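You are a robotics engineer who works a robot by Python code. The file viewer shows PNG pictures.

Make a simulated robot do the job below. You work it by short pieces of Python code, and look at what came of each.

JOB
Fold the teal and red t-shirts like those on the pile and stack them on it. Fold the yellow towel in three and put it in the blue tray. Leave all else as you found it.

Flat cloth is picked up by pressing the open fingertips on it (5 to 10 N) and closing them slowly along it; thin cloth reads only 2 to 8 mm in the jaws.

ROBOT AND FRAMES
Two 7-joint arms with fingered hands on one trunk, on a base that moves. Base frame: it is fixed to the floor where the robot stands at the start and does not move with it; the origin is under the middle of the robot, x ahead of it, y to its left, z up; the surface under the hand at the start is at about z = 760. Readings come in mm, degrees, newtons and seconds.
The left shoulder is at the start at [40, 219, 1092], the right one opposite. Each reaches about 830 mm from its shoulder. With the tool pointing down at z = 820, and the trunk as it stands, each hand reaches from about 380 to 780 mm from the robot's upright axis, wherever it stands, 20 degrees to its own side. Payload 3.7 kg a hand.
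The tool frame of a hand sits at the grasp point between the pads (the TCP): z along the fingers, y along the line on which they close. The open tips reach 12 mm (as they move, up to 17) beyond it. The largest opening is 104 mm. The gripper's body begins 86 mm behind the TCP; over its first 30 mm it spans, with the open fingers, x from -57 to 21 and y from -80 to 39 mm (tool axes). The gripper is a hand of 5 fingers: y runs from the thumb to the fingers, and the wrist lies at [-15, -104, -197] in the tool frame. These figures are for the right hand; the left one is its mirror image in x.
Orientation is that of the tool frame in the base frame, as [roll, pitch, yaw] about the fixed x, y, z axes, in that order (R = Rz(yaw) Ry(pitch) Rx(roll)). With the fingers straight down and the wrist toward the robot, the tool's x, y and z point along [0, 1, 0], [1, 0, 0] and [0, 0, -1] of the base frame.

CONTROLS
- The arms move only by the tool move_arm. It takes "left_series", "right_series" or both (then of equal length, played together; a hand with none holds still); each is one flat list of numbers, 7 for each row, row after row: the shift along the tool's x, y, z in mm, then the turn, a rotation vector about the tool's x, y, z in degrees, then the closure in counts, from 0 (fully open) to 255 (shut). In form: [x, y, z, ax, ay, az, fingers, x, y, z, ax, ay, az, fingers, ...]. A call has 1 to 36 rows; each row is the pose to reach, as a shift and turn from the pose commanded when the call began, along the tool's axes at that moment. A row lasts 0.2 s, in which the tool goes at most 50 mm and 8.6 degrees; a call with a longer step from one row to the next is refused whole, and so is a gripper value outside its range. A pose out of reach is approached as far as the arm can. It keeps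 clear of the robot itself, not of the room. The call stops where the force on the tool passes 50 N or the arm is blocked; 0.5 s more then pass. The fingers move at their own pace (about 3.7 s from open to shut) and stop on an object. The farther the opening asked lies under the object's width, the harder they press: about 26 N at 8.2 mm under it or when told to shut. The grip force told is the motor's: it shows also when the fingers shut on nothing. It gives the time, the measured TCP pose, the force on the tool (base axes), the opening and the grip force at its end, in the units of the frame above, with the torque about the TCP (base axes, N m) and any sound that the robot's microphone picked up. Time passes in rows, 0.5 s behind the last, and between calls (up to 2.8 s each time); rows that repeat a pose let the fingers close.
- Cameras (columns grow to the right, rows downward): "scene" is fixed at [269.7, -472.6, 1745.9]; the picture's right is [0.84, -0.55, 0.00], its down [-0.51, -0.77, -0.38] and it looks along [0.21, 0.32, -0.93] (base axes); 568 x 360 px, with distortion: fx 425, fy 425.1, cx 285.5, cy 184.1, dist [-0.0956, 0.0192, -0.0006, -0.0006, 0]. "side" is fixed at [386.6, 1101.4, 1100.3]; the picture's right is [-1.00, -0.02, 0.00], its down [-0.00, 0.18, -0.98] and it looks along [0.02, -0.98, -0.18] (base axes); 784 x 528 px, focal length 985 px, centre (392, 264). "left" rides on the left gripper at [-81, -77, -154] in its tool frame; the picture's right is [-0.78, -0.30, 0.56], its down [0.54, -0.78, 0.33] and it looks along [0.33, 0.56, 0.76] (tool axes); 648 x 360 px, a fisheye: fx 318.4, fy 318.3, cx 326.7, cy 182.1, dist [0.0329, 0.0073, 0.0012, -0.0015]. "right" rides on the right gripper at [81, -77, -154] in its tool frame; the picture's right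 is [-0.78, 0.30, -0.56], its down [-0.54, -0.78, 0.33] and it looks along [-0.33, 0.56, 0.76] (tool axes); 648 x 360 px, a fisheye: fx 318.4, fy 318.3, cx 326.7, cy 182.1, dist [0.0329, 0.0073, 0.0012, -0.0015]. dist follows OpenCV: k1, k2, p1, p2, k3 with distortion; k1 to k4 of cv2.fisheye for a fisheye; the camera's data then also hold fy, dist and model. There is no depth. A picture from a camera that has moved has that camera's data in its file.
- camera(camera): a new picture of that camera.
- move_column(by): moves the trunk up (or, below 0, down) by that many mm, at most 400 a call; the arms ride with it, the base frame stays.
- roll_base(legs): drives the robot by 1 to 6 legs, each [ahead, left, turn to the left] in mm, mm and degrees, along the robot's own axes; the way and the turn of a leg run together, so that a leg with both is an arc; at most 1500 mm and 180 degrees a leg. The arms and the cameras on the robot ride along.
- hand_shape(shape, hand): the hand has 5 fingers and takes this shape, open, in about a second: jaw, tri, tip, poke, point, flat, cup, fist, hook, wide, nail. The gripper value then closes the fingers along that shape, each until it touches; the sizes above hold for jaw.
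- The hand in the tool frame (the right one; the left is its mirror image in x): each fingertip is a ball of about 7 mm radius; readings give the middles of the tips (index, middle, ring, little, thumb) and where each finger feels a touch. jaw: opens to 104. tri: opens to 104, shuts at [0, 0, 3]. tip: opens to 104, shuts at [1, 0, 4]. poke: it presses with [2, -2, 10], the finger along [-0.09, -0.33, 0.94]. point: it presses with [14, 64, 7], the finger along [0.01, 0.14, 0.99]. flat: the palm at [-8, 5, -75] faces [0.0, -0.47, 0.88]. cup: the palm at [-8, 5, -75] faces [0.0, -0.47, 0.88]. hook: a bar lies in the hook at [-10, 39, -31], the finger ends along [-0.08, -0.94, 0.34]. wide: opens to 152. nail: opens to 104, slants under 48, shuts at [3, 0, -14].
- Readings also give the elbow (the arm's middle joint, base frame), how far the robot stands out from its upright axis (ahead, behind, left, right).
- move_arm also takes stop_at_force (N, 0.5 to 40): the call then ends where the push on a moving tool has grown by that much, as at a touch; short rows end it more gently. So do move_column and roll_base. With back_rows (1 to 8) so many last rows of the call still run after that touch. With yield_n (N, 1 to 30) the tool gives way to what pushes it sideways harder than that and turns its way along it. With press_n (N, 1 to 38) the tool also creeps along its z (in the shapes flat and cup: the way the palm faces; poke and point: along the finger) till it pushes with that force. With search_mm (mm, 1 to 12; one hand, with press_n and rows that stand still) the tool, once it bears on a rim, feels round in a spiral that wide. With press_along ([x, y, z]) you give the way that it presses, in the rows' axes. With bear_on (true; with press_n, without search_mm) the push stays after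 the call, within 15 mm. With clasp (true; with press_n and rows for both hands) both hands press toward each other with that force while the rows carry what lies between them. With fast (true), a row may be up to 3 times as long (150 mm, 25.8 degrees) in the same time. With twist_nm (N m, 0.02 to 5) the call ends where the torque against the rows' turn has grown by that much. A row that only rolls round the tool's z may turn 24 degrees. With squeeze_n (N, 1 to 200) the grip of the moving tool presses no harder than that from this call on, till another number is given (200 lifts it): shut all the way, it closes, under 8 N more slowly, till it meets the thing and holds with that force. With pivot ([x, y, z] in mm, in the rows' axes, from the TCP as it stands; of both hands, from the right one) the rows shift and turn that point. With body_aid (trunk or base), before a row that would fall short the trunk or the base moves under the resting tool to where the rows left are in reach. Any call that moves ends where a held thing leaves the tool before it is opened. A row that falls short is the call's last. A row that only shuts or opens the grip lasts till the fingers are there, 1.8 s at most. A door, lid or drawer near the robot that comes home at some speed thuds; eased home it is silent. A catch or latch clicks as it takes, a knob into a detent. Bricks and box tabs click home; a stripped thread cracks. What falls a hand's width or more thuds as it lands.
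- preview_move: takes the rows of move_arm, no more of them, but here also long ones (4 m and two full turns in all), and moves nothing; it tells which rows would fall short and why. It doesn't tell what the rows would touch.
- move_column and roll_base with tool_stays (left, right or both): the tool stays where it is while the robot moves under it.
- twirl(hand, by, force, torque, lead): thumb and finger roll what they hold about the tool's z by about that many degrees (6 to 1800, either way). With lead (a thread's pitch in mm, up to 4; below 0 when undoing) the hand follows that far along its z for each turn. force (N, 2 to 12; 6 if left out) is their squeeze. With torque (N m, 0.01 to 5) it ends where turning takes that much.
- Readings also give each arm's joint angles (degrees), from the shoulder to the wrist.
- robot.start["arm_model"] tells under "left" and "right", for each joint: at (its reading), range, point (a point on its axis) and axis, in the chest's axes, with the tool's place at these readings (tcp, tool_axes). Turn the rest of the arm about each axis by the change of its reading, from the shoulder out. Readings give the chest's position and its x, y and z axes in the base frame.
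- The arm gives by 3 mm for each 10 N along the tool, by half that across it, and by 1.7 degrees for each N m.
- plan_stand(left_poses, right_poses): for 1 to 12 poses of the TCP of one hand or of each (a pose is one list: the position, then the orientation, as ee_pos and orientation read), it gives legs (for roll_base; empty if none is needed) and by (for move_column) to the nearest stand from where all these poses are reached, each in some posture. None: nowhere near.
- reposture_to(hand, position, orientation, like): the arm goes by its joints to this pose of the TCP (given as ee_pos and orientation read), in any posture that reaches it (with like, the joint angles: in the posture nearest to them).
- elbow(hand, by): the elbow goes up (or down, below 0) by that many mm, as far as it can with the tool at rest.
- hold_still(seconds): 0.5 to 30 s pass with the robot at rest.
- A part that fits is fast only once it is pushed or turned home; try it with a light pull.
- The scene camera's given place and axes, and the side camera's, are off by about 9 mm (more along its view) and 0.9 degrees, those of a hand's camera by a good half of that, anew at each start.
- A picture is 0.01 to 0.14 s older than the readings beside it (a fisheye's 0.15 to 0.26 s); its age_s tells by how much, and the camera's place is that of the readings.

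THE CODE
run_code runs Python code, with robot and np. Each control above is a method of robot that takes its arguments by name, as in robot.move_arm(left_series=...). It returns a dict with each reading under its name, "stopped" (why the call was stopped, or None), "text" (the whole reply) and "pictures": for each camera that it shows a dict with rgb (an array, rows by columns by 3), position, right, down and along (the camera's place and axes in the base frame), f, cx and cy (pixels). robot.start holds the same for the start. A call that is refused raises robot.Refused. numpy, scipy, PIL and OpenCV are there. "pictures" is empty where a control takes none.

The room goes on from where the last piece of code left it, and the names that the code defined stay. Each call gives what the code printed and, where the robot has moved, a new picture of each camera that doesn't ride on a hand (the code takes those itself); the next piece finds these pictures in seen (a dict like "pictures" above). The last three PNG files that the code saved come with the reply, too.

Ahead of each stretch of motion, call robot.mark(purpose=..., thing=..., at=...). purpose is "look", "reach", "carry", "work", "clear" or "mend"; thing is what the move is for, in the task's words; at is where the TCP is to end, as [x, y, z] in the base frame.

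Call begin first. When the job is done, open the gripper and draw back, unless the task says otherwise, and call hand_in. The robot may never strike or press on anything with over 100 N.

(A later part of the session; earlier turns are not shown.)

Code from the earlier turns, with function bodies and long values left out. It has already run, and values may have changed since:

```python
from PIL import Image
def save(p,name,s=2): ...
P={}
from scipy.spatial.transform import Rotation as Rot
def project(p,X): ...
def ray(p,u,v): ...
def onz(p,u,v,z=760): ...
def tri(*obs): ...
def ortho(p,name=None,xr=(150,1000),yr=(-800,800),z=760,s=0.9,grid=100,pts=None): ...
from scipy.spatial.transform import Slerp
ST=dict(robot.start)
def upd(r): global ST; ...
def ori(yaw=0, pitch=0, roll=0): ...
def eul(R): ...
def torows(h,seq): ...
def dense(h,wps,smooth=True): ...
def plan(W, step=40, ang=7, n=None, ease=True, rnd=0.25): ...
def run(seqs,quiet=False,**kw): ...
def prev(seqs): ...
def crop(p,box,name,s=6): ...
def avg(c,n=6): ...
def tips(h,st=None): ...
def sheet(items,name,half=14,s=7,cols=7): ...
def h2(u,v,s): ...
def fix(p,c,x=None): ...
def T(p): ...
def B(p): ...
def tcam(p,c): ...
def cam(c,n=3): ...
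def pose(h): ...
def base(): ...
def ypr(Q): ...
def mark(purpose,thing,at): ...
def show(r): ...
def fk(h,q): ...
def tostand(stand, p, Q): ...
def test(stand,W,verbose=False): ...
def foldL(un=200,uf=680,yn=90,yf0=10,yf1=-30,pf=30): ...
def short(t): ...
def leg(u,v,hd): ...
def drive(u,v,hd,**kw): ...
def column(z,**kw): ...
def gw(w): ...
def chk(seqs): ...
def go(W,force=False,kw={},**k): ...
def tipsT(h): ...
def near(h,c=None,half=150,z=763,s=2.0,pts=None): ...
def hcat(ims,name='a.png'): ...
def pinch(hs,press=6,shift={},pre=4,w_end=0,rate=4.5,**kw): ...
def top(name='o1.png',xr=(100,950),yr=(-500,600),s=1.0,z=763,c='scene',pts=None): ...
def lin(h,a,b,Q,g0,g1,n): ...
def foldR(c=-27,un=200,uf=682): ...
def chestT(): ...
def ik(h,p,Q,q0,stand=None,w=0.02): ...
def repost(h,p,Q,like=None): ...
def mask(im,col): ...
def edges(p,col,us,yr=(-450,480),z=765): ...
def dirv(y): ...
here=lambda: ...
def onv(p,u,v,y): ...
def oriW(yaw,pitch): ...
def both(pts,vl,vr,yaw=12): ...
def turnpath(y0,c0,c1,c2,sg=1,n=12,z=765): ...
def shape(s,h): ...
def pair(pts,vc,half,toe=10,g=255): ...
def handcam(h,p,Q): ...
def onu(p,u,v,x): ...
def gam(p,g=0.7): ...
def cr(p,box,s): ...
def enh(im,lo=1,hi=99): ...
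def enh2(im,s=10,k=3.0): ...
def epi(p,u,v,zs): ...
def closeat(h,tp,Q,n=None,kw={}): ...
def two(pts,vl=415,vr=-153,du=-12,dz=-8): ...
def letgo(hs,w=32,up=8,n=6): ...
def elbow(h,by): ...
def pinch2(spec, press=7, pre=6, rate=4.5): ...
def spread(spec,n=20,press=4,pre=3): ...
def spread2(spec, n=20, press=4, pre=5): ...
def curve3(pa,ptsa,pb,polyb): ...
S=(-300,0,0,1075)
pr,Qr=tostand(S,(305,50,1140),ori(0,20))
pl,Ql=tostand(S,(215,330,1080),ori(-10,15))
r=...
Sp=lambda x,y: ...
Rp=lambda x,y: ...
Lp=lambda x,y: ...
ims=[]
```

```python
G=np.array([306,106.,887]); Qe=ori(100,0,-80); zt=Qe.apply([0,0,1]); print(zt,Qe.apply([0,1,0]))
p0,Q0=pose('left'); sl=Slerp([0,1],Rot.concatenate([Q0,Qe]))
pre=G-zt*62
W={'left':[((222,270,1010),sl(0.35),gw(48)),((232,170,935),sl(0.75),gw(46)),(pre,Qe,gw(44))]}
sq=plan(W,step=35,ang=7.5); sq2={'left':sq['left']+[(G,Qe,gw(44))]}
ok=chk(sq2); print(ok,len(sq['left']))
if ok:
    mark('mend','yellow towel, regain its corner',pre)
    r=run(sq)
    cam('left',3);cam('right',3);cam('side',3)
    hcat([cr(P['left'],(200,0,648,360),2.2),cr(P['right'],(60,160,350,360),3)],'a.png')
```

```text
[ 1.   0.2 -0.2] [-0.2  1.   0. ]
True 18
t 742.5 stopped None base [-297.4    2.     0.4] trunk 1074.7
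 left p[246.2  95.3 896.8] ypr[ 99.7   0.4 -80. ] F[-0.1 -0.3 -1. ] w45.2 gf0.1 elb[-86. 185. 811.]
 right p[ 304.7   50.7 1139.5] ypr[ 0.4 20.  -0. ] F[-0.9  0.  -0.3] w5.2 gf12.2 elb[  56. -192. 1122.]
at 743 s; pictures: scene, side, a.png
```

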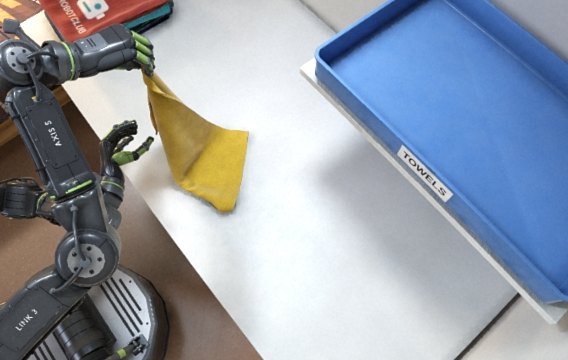

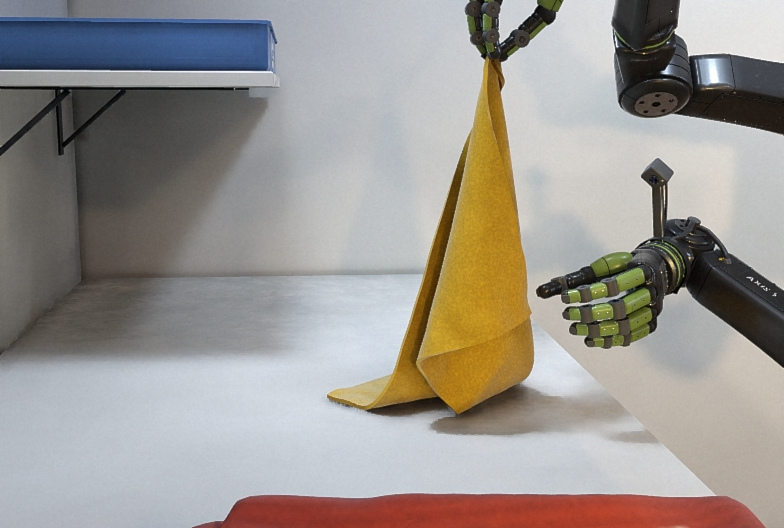

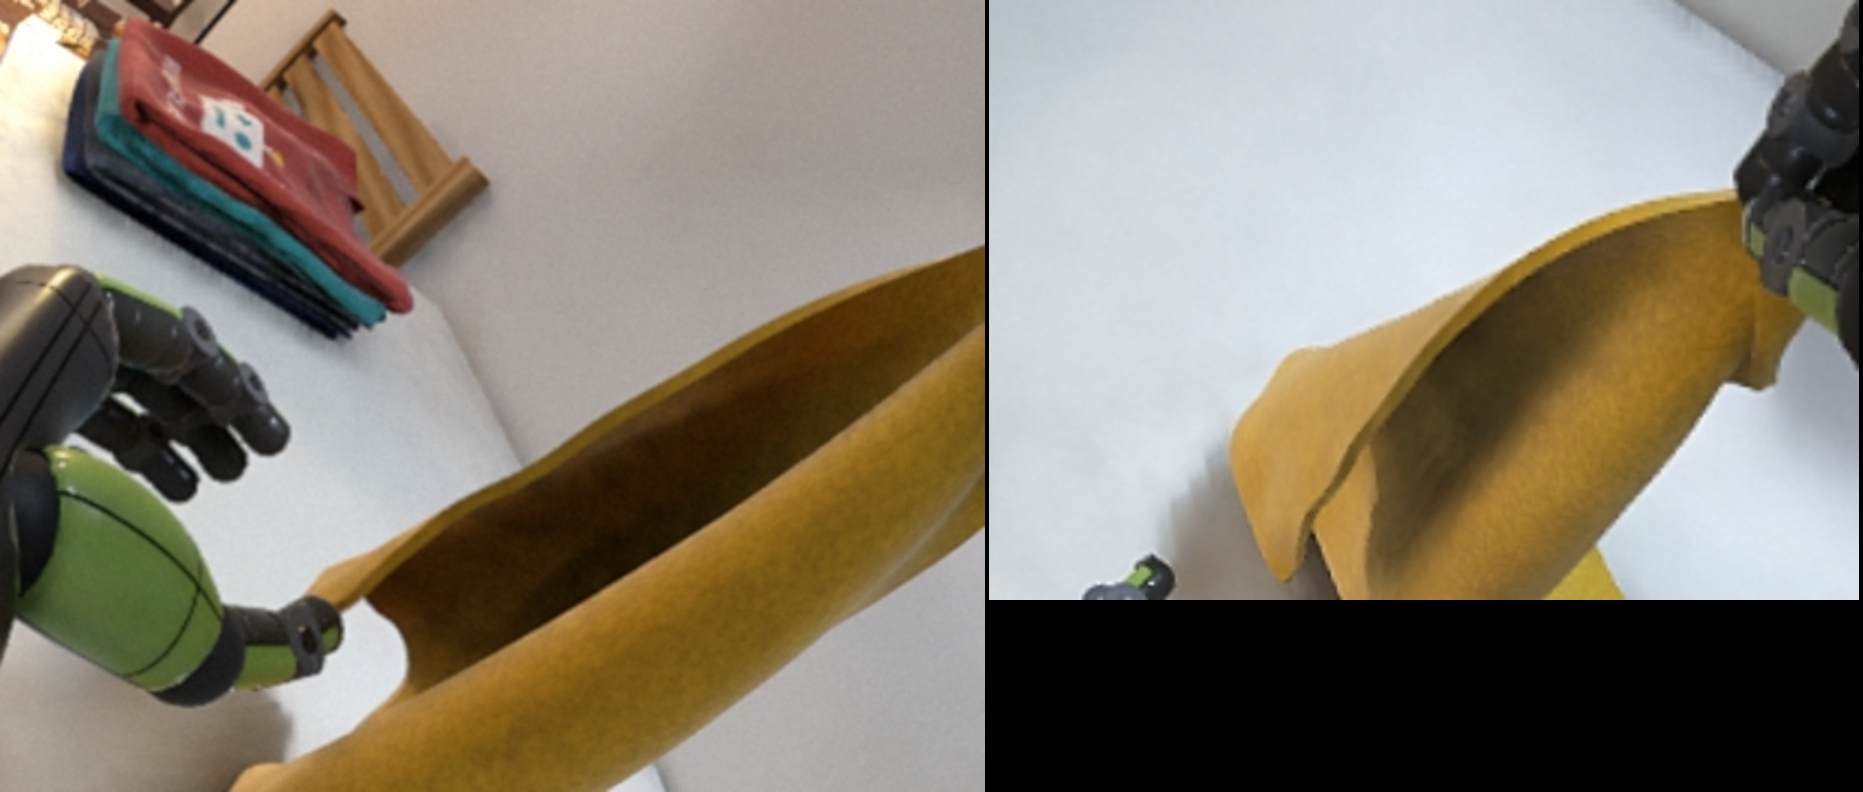

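```python
cam('left',3);cam('right',3);cam('side',3)
hcat([cr(P['side'],(480,270,600,370),7),cr(P['right'],(80,260,200,360),7)],'a.png')
hcat([ortho(P['right'],None,xr=(220,400),yr=(-40,160),z=880,s=3.5,grid=50,pts=tipsT('left')),ortho(P['left'],None,xr=(220,400),yr=(-40,160),z=890,s=3.5,grid=50,pts=tipsT('left'))],'o1.png')
print(tri((P['side'],530,320),(P['right'],158.7,354)))
```

```text
(array([273.1,  74.9, 867.6]), [1.9, 1.9])
at 743 s; pictures: a.png, o1.png
```

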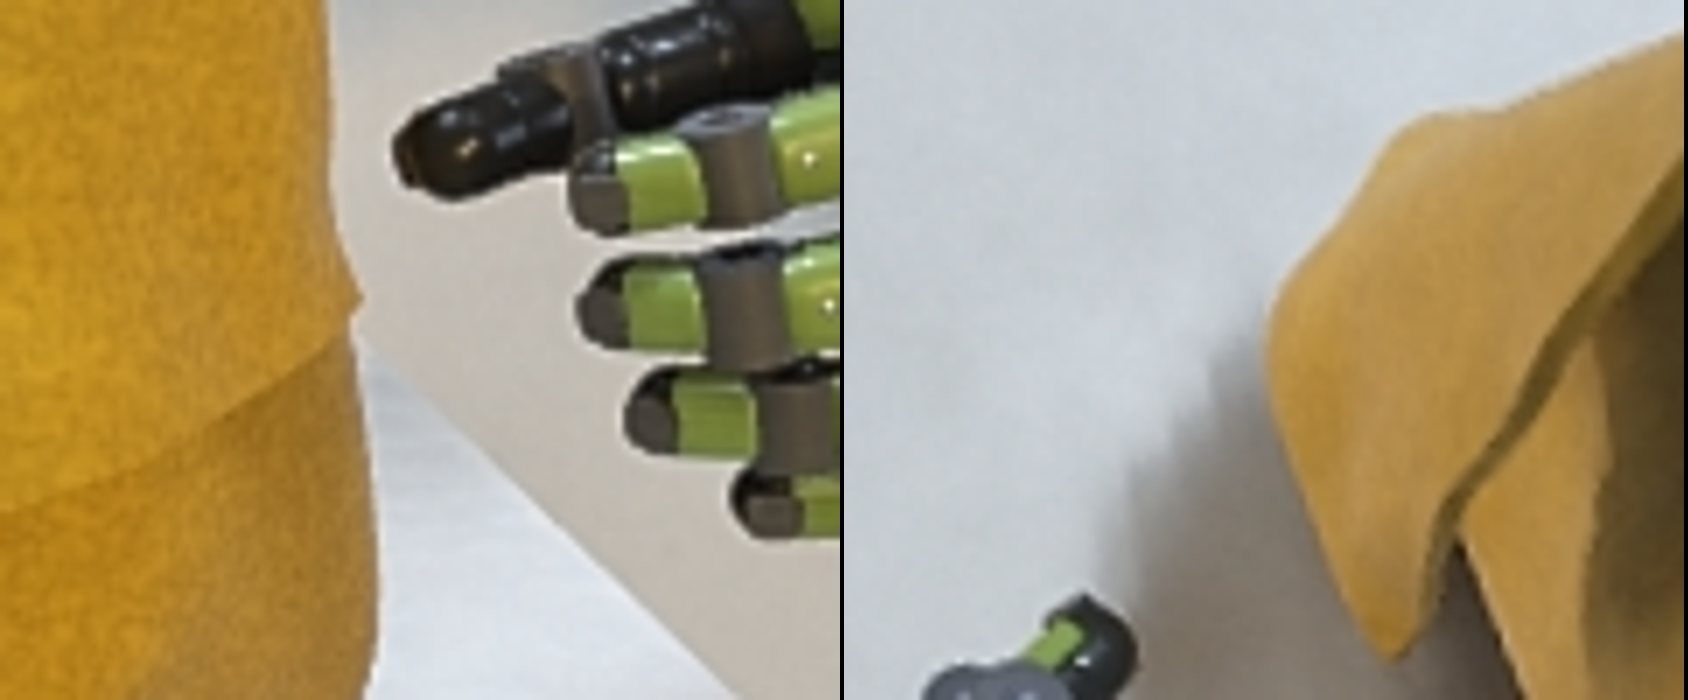

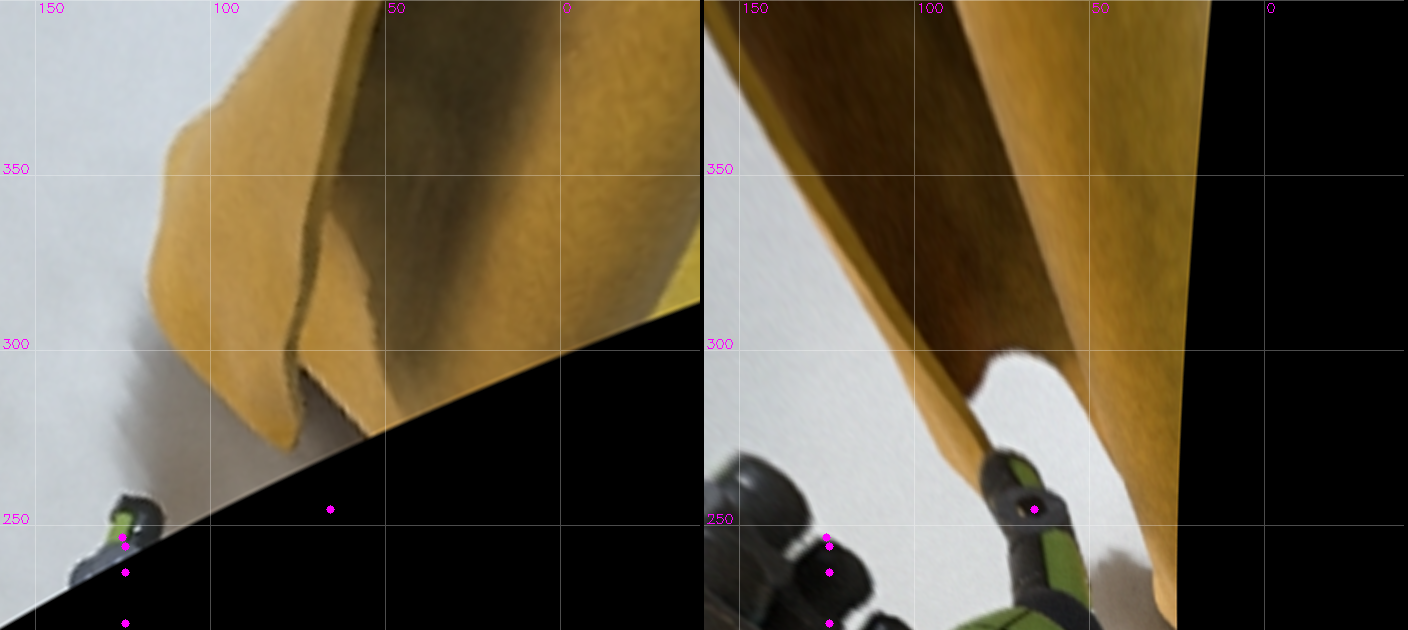

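```python
Qe=ori(106,0,-80); zt=Qe.apply([0,0,1]); G=np.array([295,87.,885])
mark('mend','yellow towel, regain its corner',G)
W={'left':[(G-zt*42+[0,-2,0],Qe,gw(44)),(G,Qe,gw(44))]}
r=go(W,step=12,ang=4,rnd=0.15)
cam('left',2);cam('right',2);cam('side',2)
hcat([cr(P['side'],(460,270,580,370),5),cr(P['right'],(100,260,220,360),5),cr(P['left'],(270,150,430,330),3.6)],'a.png')
```

```text
t 744.8 stopped None base [-297.4    2.     0.4] trunk 1074.8
 left p[295.1  86.5 884.8] ypr[106.   -0.2 -80. ] F[-0.1 -0.4 -1. ] w45.2 gf0.1 elb[-30. 173. 862.]
 right p[ 304.8   50.8 1139.7] ypr[ 0.4 20.  -0. ] F[-0.8 -0.  -0.3] w5.2 gf11.5 elb[  56. -192. 1122.]
at 746 s; pictures: scene, side, a.png
```

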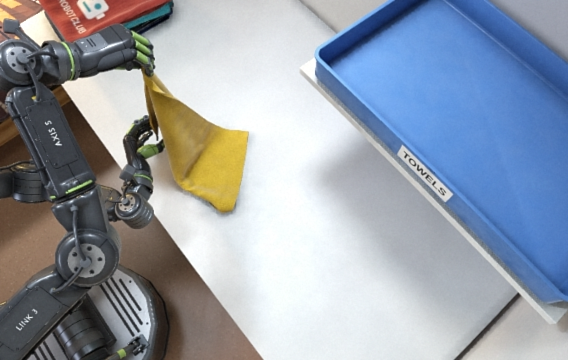

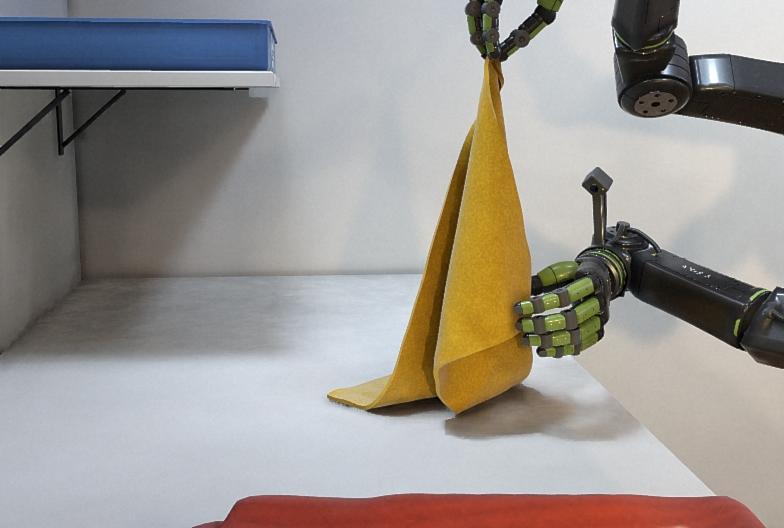

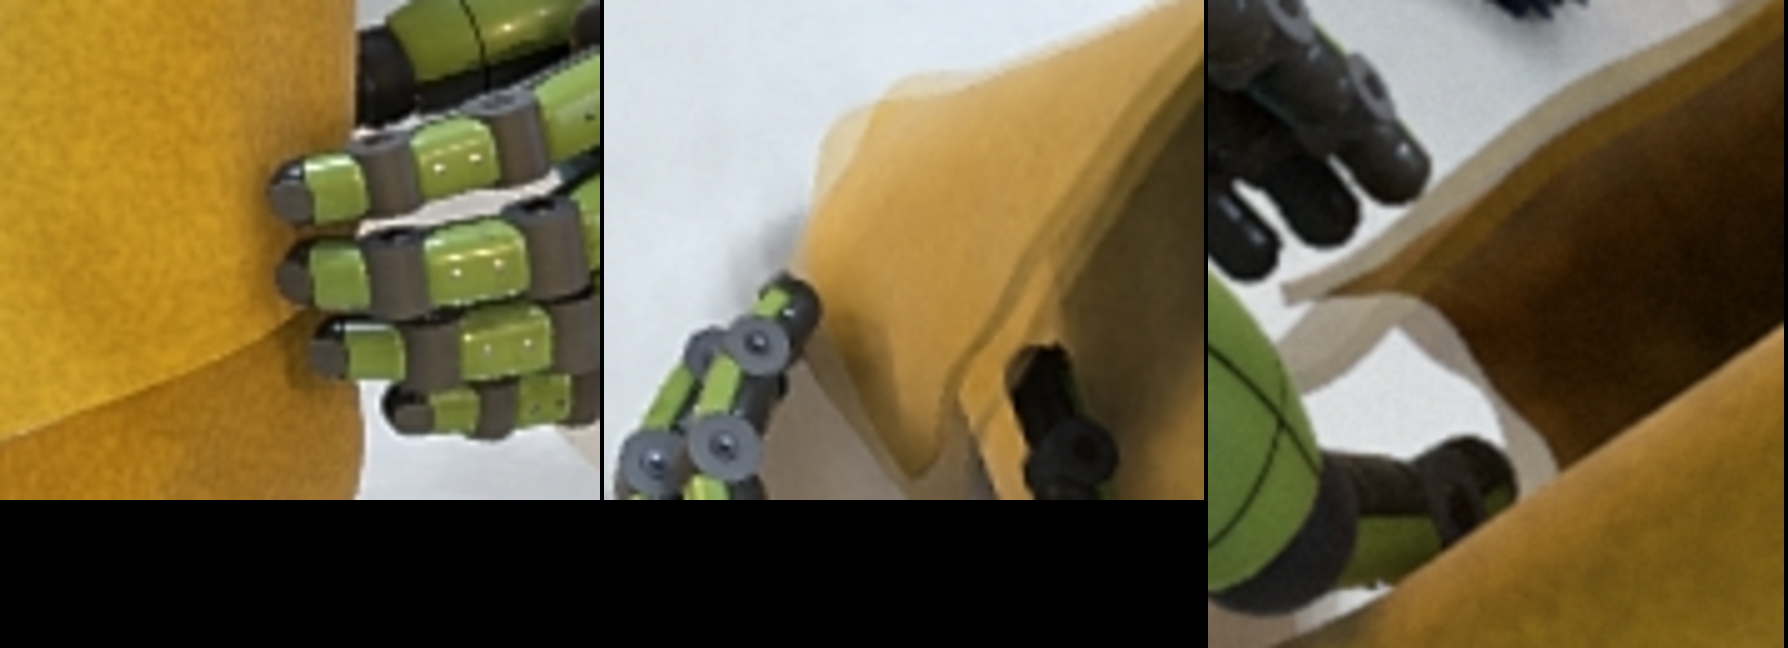

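```python
G2=G+zt*8+[0,3,1]
r=closeat('left',G2,Qe,n=8)
cam('left',1);cam('right',1);cam('side',1)
hcat([cr(P['side'],(460,270,580,370),5),cr(P['right'],(100,260,220,360),5),cr(P['left'],(270,150,430,330),3.6)],'a.png')
print(ST['left_fingertips'],np.linalg.norm(pose('left')[0]-pose('right')[0]))
```

```text
t 749.1 stopped None base [-297.3    2.     0.4] trunk 1074.8
 left p[302.4  93.1 884.5] ypr[106.3  -0.1 -79.9] F[-0.1 -0.5 -0.6] w0.0 gf26.1 elb[-13. 185. 878.]
 right p[ 304.8   50.7 1139.6] ypr[ 0.4 20.  -0. ] F[-0.9  0.  -0.2] w5.2 gf11.7 elb[  56. -192. 1122.]
[[-6.5, 2.8, 4.3], [8.5, 3.3, 5.1], [26.7, 0.3, 0.3], [43.0, 2.2, -11.8], [-1.0, -8.2, 2.7]] 258.6049883509596
at 750 s; pictures: scene, side, a.png
```

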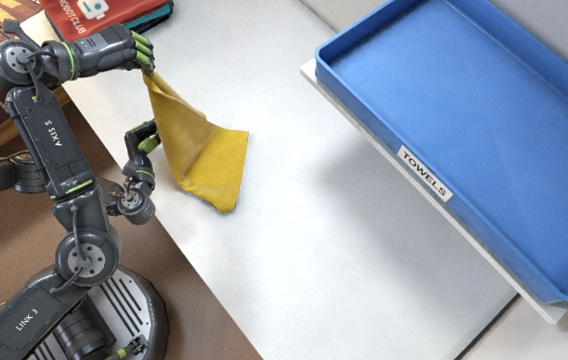

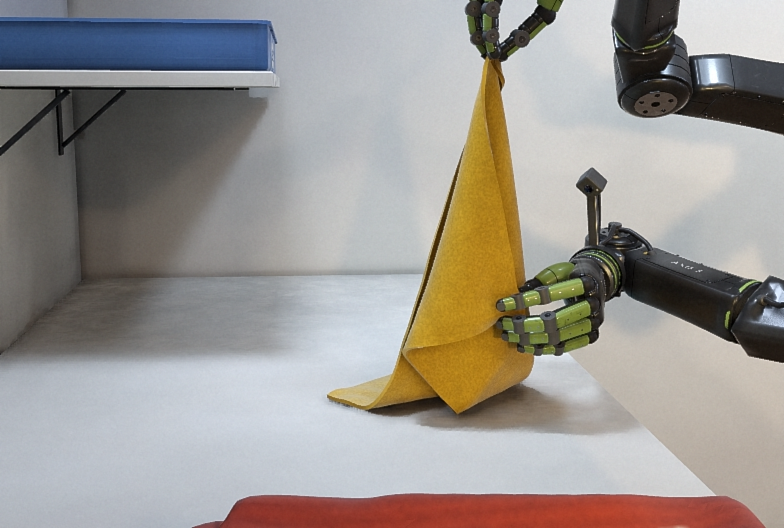

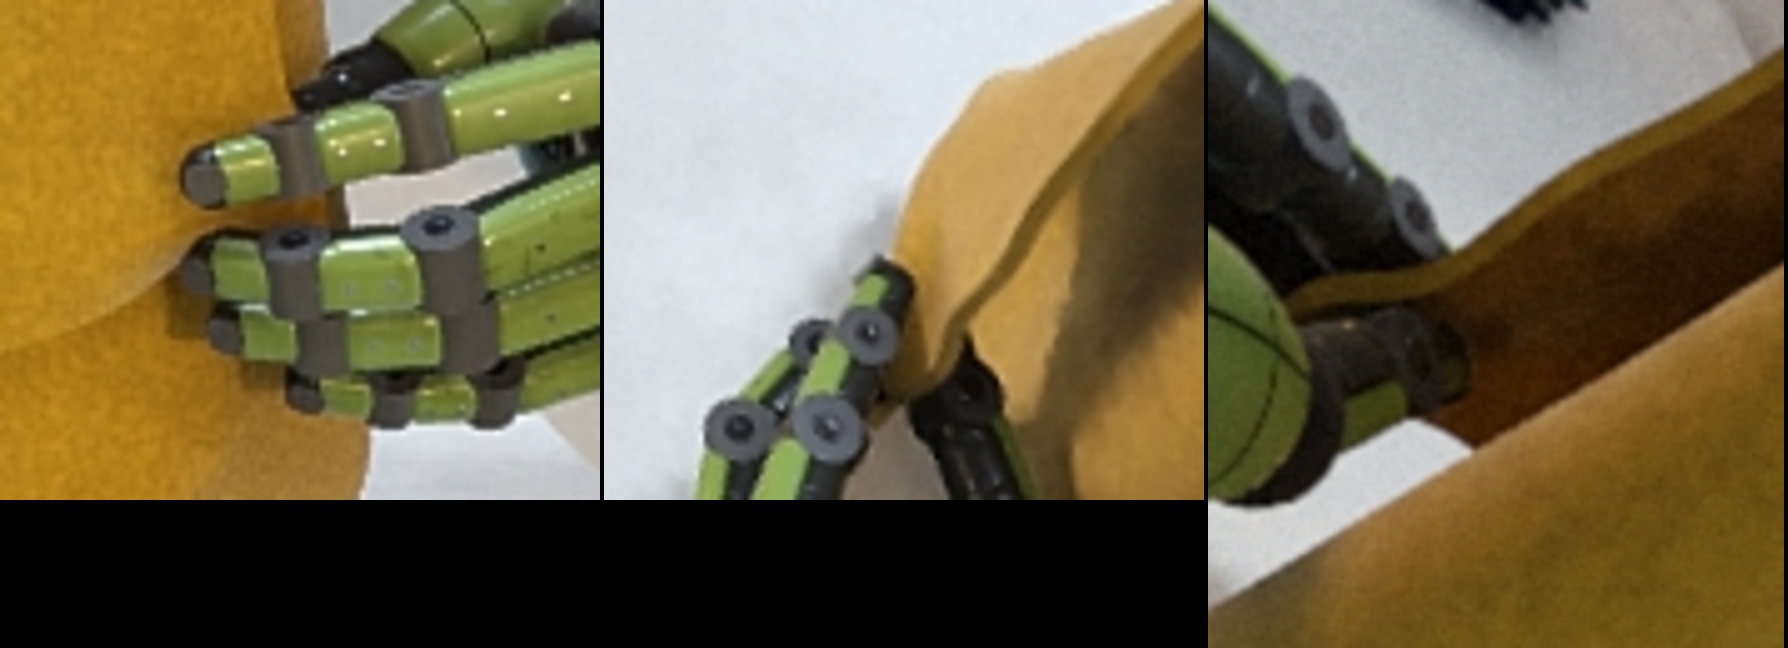

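```python
p0,Q0=pose('left'); QL=ori(-12,18); sl=Slerp([0,1],Rot.concatenate([Q0,QL]))
Rr=[np.array(x,float) for x in [(295,35,1115),(275,15,1090),(250,-5,1070),(225,-20,1060)]]
angs=[28,52,74,90]; ts=[0.22,0.5,0.78,1]
W={'right':[(Rr[i],ori(8+8*i,20-2*i),255) for i in range(4)],
   'left':[(Rr[i]+243*np.array([0,np.sin(np.radians(angs[i])),-np.cos(np.radians(angs[i]))]),sl(ts[i]),255) for i in range(4)]}
sq=plan(W,step=22,ang=6); print(len(sq['left']),max(np.linalg.norm(a[0]-b[0]) for a,b in zip(sq['left'],sq['right'])))
mark('work','yellow towel, spread out',(225,100,1060))
assert chk(sq); r=run(sq)
cam('left',1);cam('right',1)
hcat([cr(P['left'],(0,0,648,360),1.4),cr(P['right'],(0,0,648,360),1.4)],'h.png')
```

```text
23 256.02168888671696
t 755.4 stopped None base [-297.4    2.     0.4] trunk 1073.3
 left p[ 225.4  221.9 1059.9] ypr[-12.1  18.1   0. ] F[-0.3  0.  -1.1] w0.0 gf25.5 elb[ -64.  472. 1051.]
 right p[ 225.5  -19.4 1059.7] ypr[31.9 13.9 -0.1] F[-0.5  0.6 -0.2] w4.9 gf11.6 elb[  40. -318. 1029.]
at 756 s; pictures: scene, side, h.png
```

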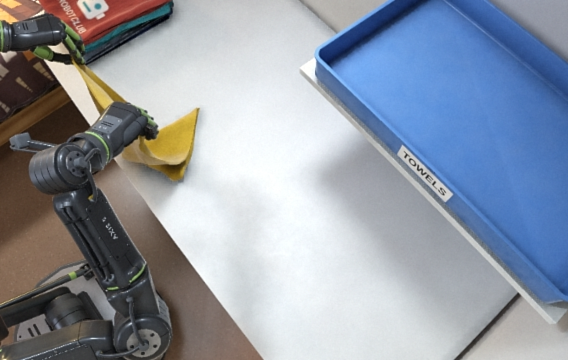

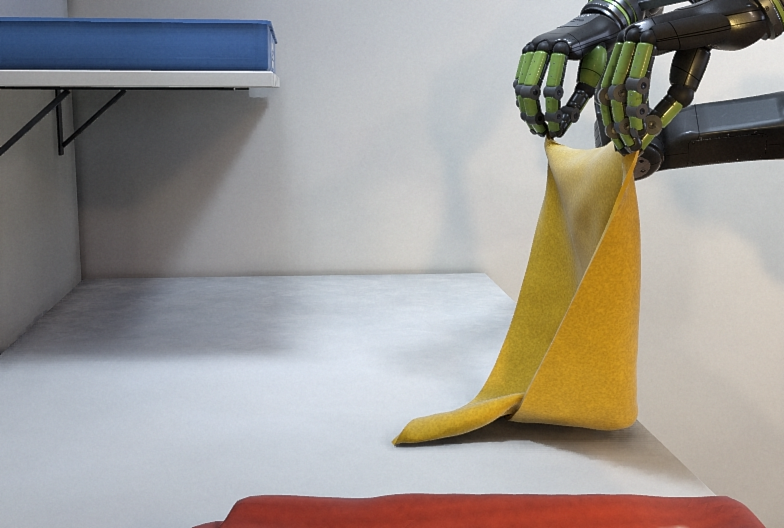

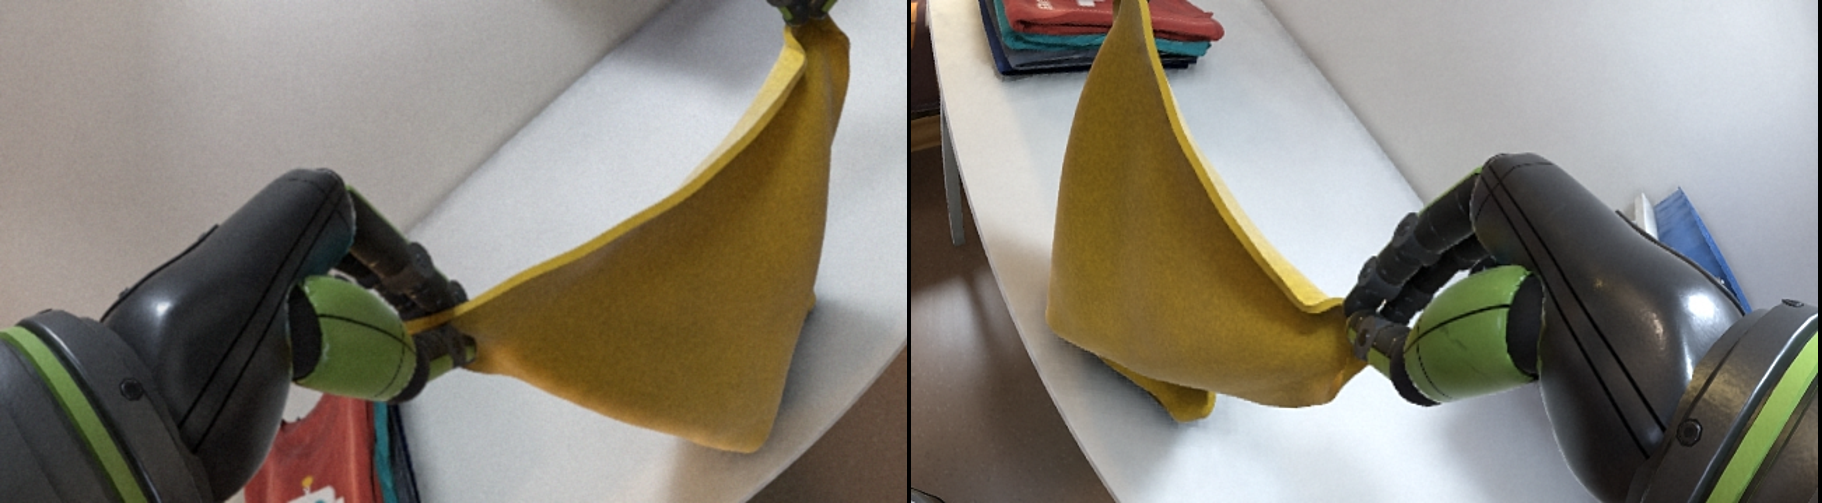

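```python
mark('work','yellow towel, spread out',(85,100,1060))
r=drive(-435,0,0)
robot.hold_still(seconds=1.0)
cam('left',1);cam('right',1)
hcat([cr(P['left'],(0,0,648,360),1.4),cr(P['right'],(0,0,648,360),1.4)],'h.png')
Image.fromarray(cr(cam('scene',1),(0,20,200,240),4.5)).save('b.png')
```

```text
t 757.6 stopped None base [-437.7    0.2   -0.3] trunk 1073.2
 left p[  91.5  216.5 1060.3] ypr[-12.5  18.1  -0. ] F[-0.4  0.3 -1. ] w0.0 gf26.4 elb[-196.  468. 1051.]
 right p[  89.3  -25.3 1060.3] ypr[31.3 13.9 -0.2] F[-0.7  0.2 -0.4] w4.9 gf11.4 elb[ -98. -323. 1029.]
at 759 s; pictures: scene, side, h.png, b.png
```

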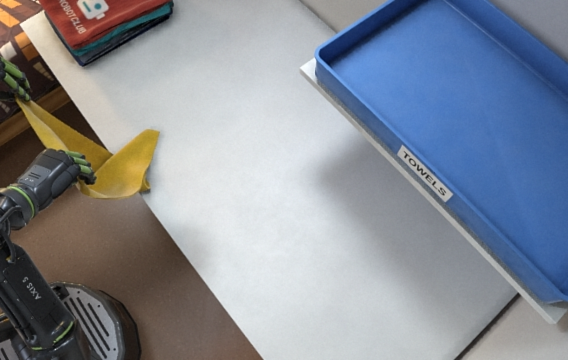

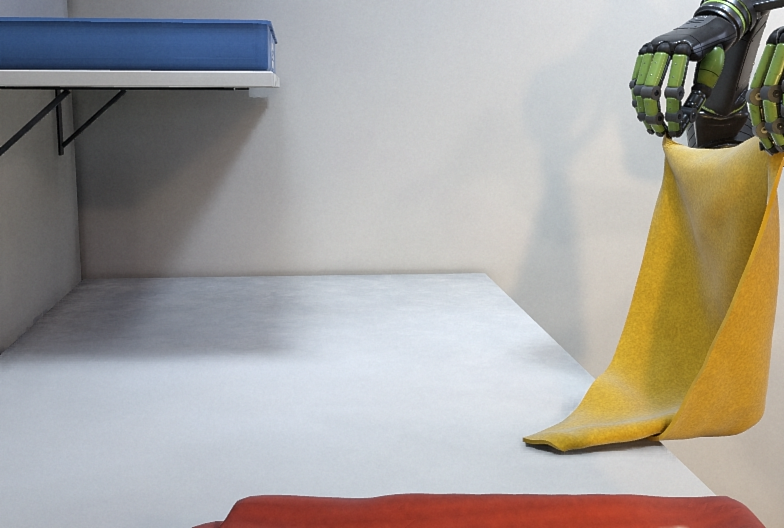

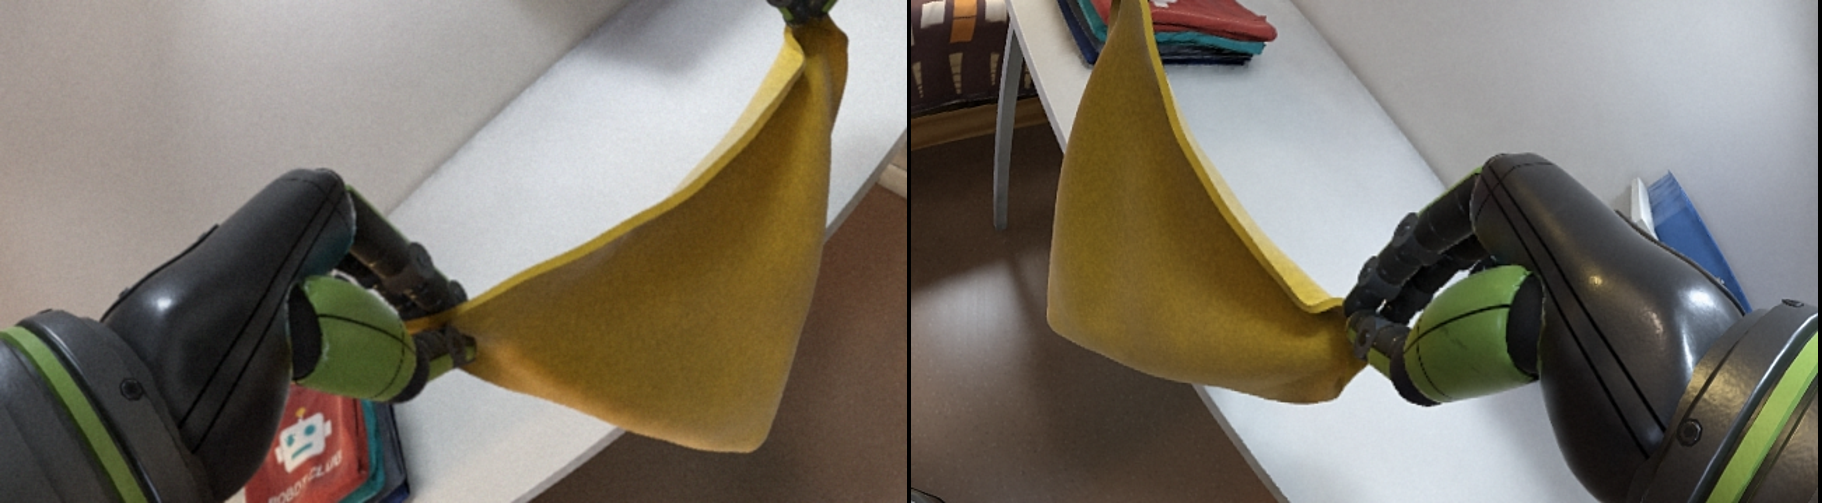

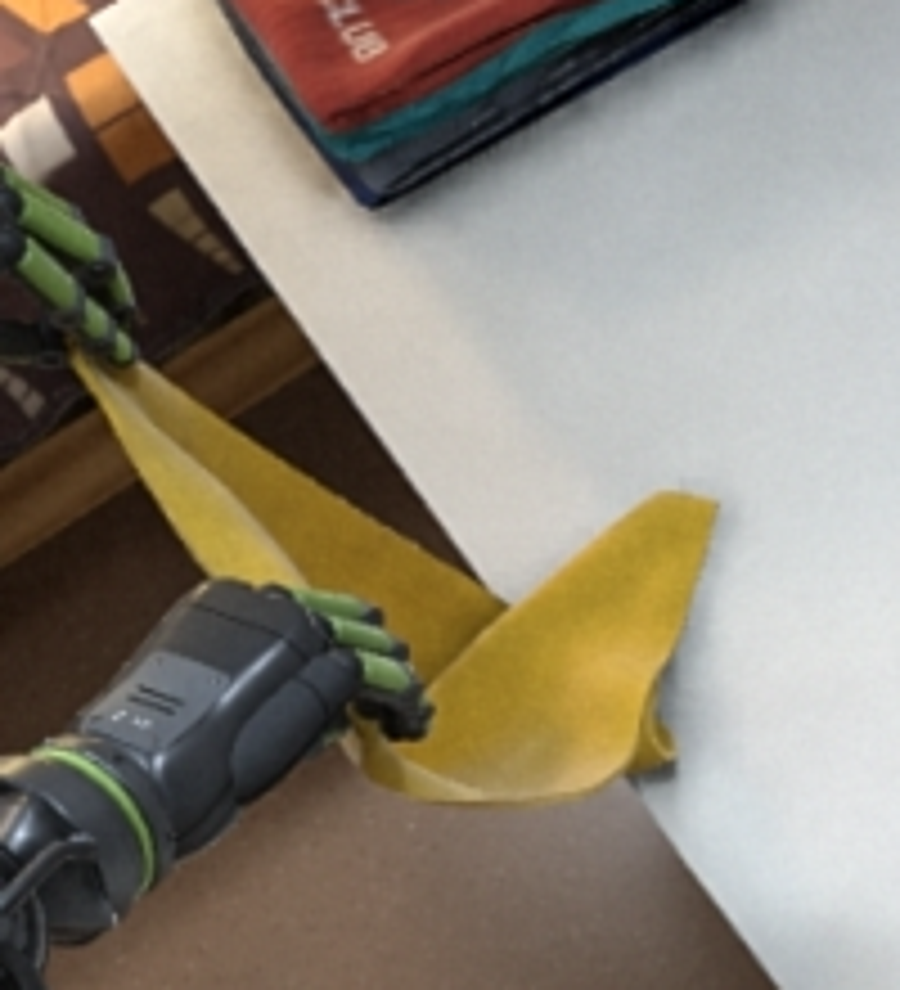

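```python
mark('work','yellow towel, spread out',(40,96,910))
W={'left':[((45,218,1030),ori(-12,14),255),((40,219,910),ori(-12,10),255)],'right':[((45,-26,1030),ori(32,12),255),((40,-27,910),ori(32,10),255)]}
r=go(W,step=22,ang=5)
robot.hold_still(seconds=1.5)
cam('left',1);cam('right',1)
hcat([cr(P['left'],(0,0,648,360),1.4),cr(P['right'],(0,0,648,360),1.4)],'h.png')
Image.fromarray(cr(cam('scene',1),(0,60,200,280),4.5)).save('b.png')
```

```text
t 761.6 stopped None base [-437.7    0.2   -0.3] trunk 1073.2
 left p[ 39.5 218.9 909.6] ypr[-11.9  10.1   0.1] F[ 0.1 -0.  -1.2] w0.0 gf25.5 elb[-250.  496. 1005.]
 right p[ 40.2 -26.6 909.2] ypr[32.1 10.1  0. ] F[-0.4  0.6 -0.6] w4.9 gf11.5 elb[-143. -356.  937.]
at 766 s; pictures: scene, side, h.png, b.png
```

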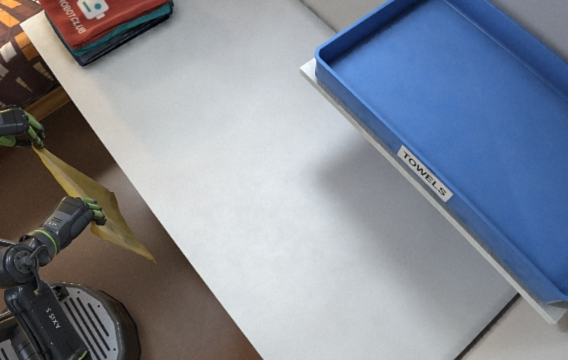

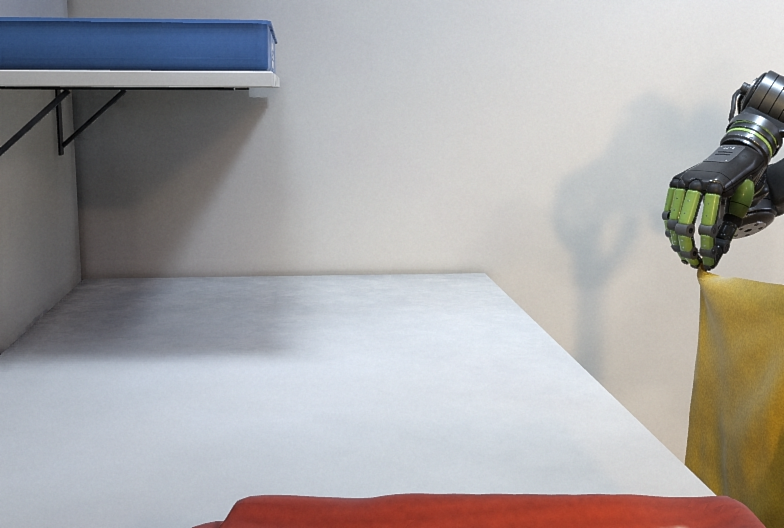

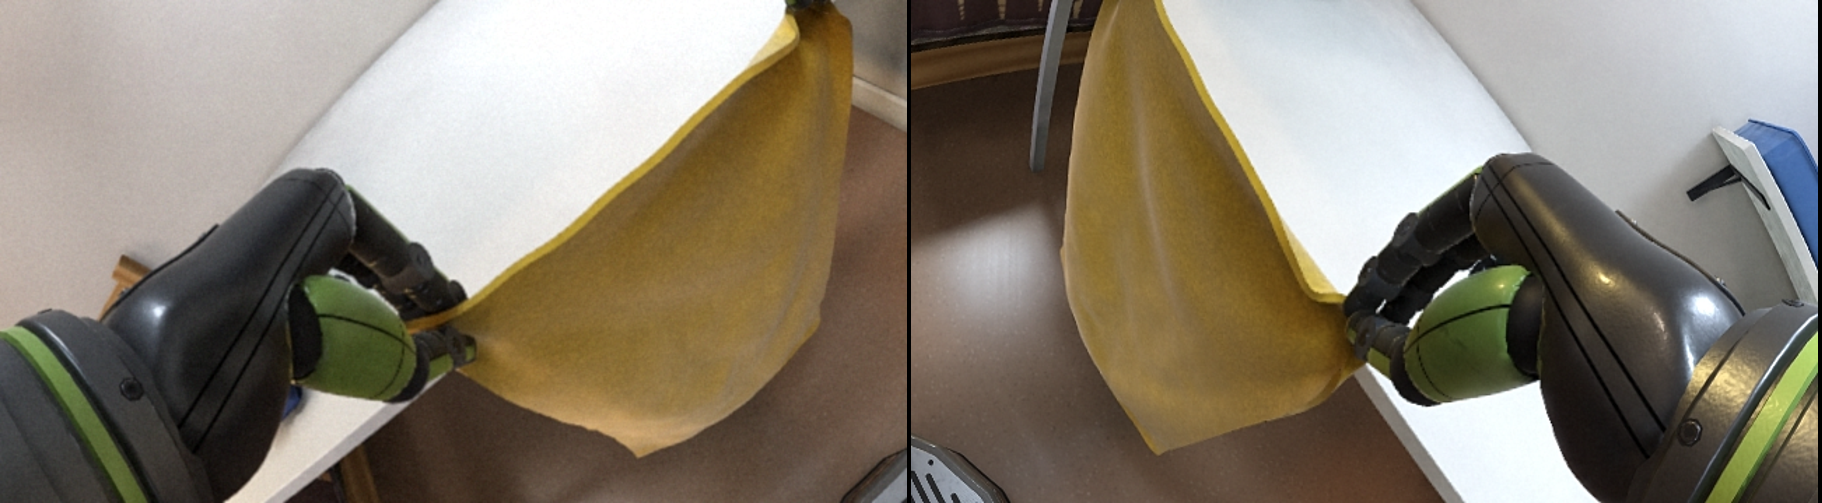

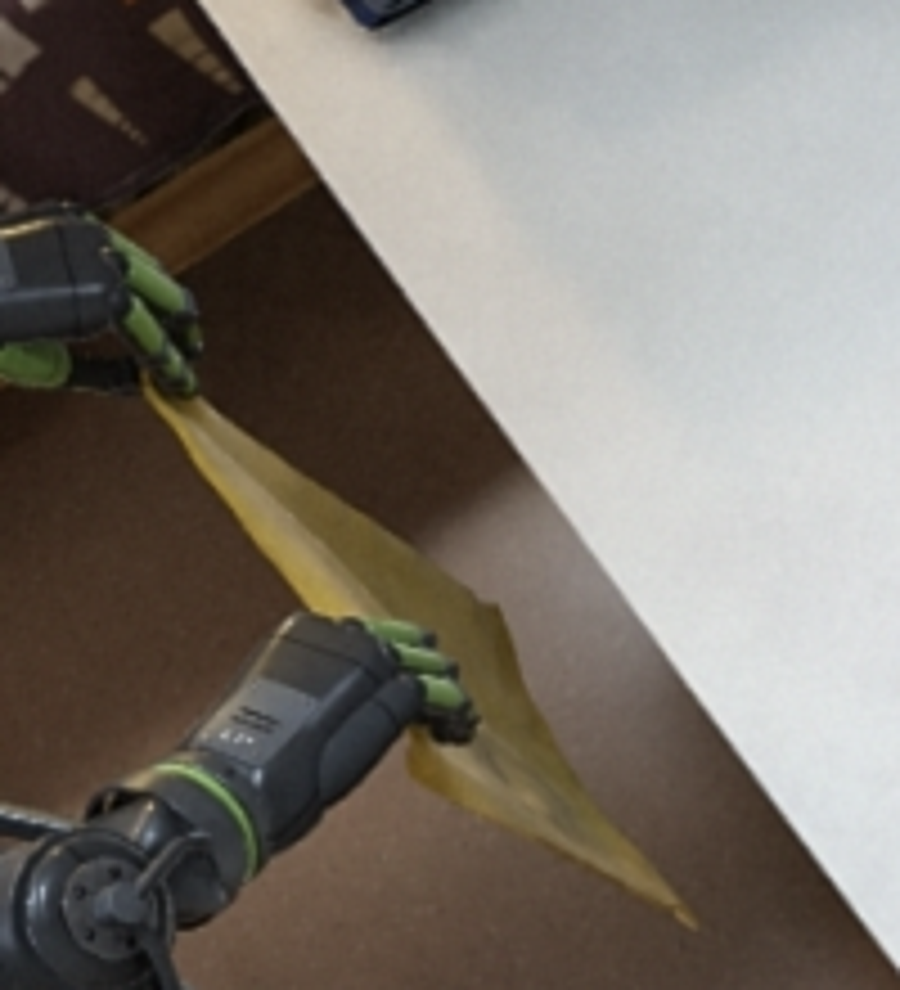

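```python
cam('left',2);cam('right',2);cam('scene',2)
hcat([cr(P['left'],(420,190,640,350),4),cr(P['right'],(80,150,300,350),4)],'h.png')
Image.fromarray(cr(P['scene'],(0,60,200,280),4.5)).save('b.png')
```

```text
at 768 s; pictures: h.png, b.png
```

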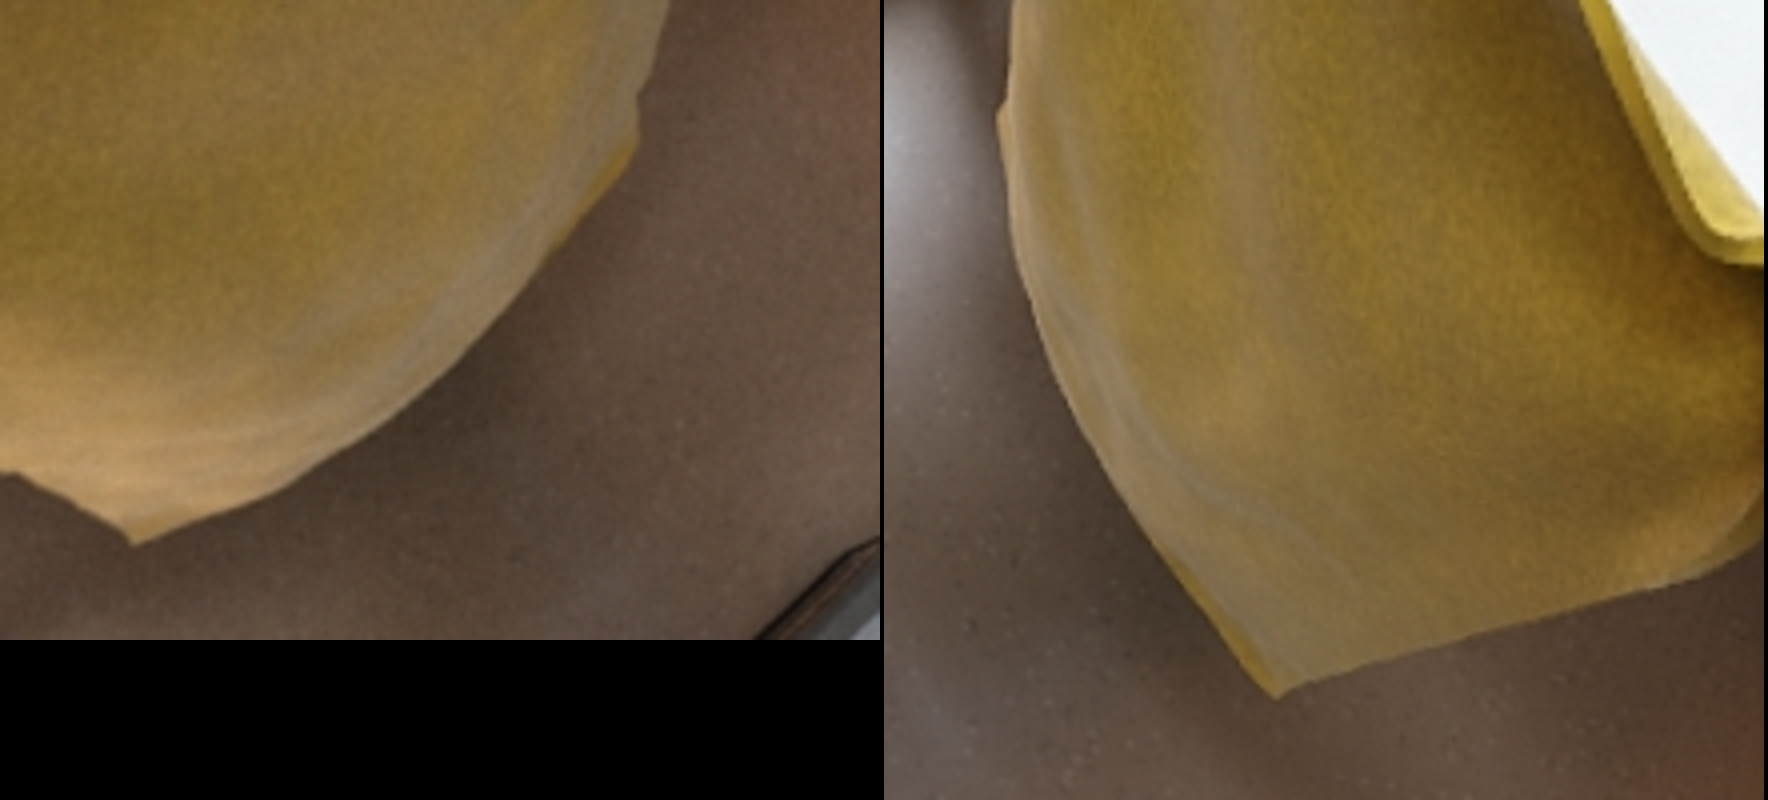

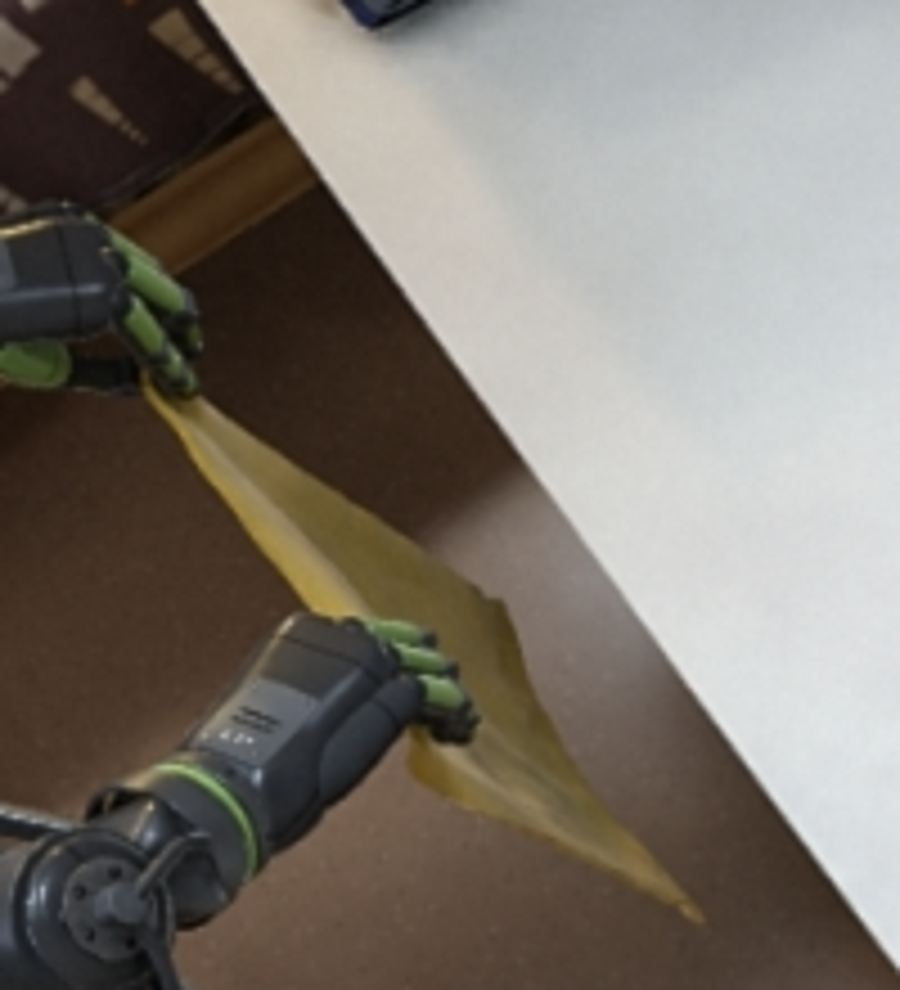

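```python
D_=tri((P['left'],420+133/4,190+545/4),(P['right'],80+(1000-884)/4,150+118/4),(P['scene'],502/4.5,60+602/4.5))
C_=tri((P['left'],420+638/4,190+138/4),(P['right'],80+(1278-884)/4,150+697/4),(P['scene'],704/4.5,60+923/4.5))
print(D_,C_,np.linalg.norm(D_[0]-C_[0]))
print(tri((P['left'],420+133/4,190+545/4),(P['right'],80+(1000-884)/4,150+118/4)),tri((P['left'],420+638/4,190+138/4),(P['right'],80+(1278-884)/4,150+697/4)))
```

```text
(array([ 65.6, 266. , 449.2]), [1.9, 1.9, 2.3]) (array([ 52.4, -34. , 438.3]), [4.4, 5.5, 2.2]) 300.4959605001406
(array([ 68.7, 269.4, 441. ]), [1.0, 1.0]) (array([ 61.5, -41. , 401.3]), [0.2, 0.2])
at 768 s; pictures: none, as the robot has not moved
```

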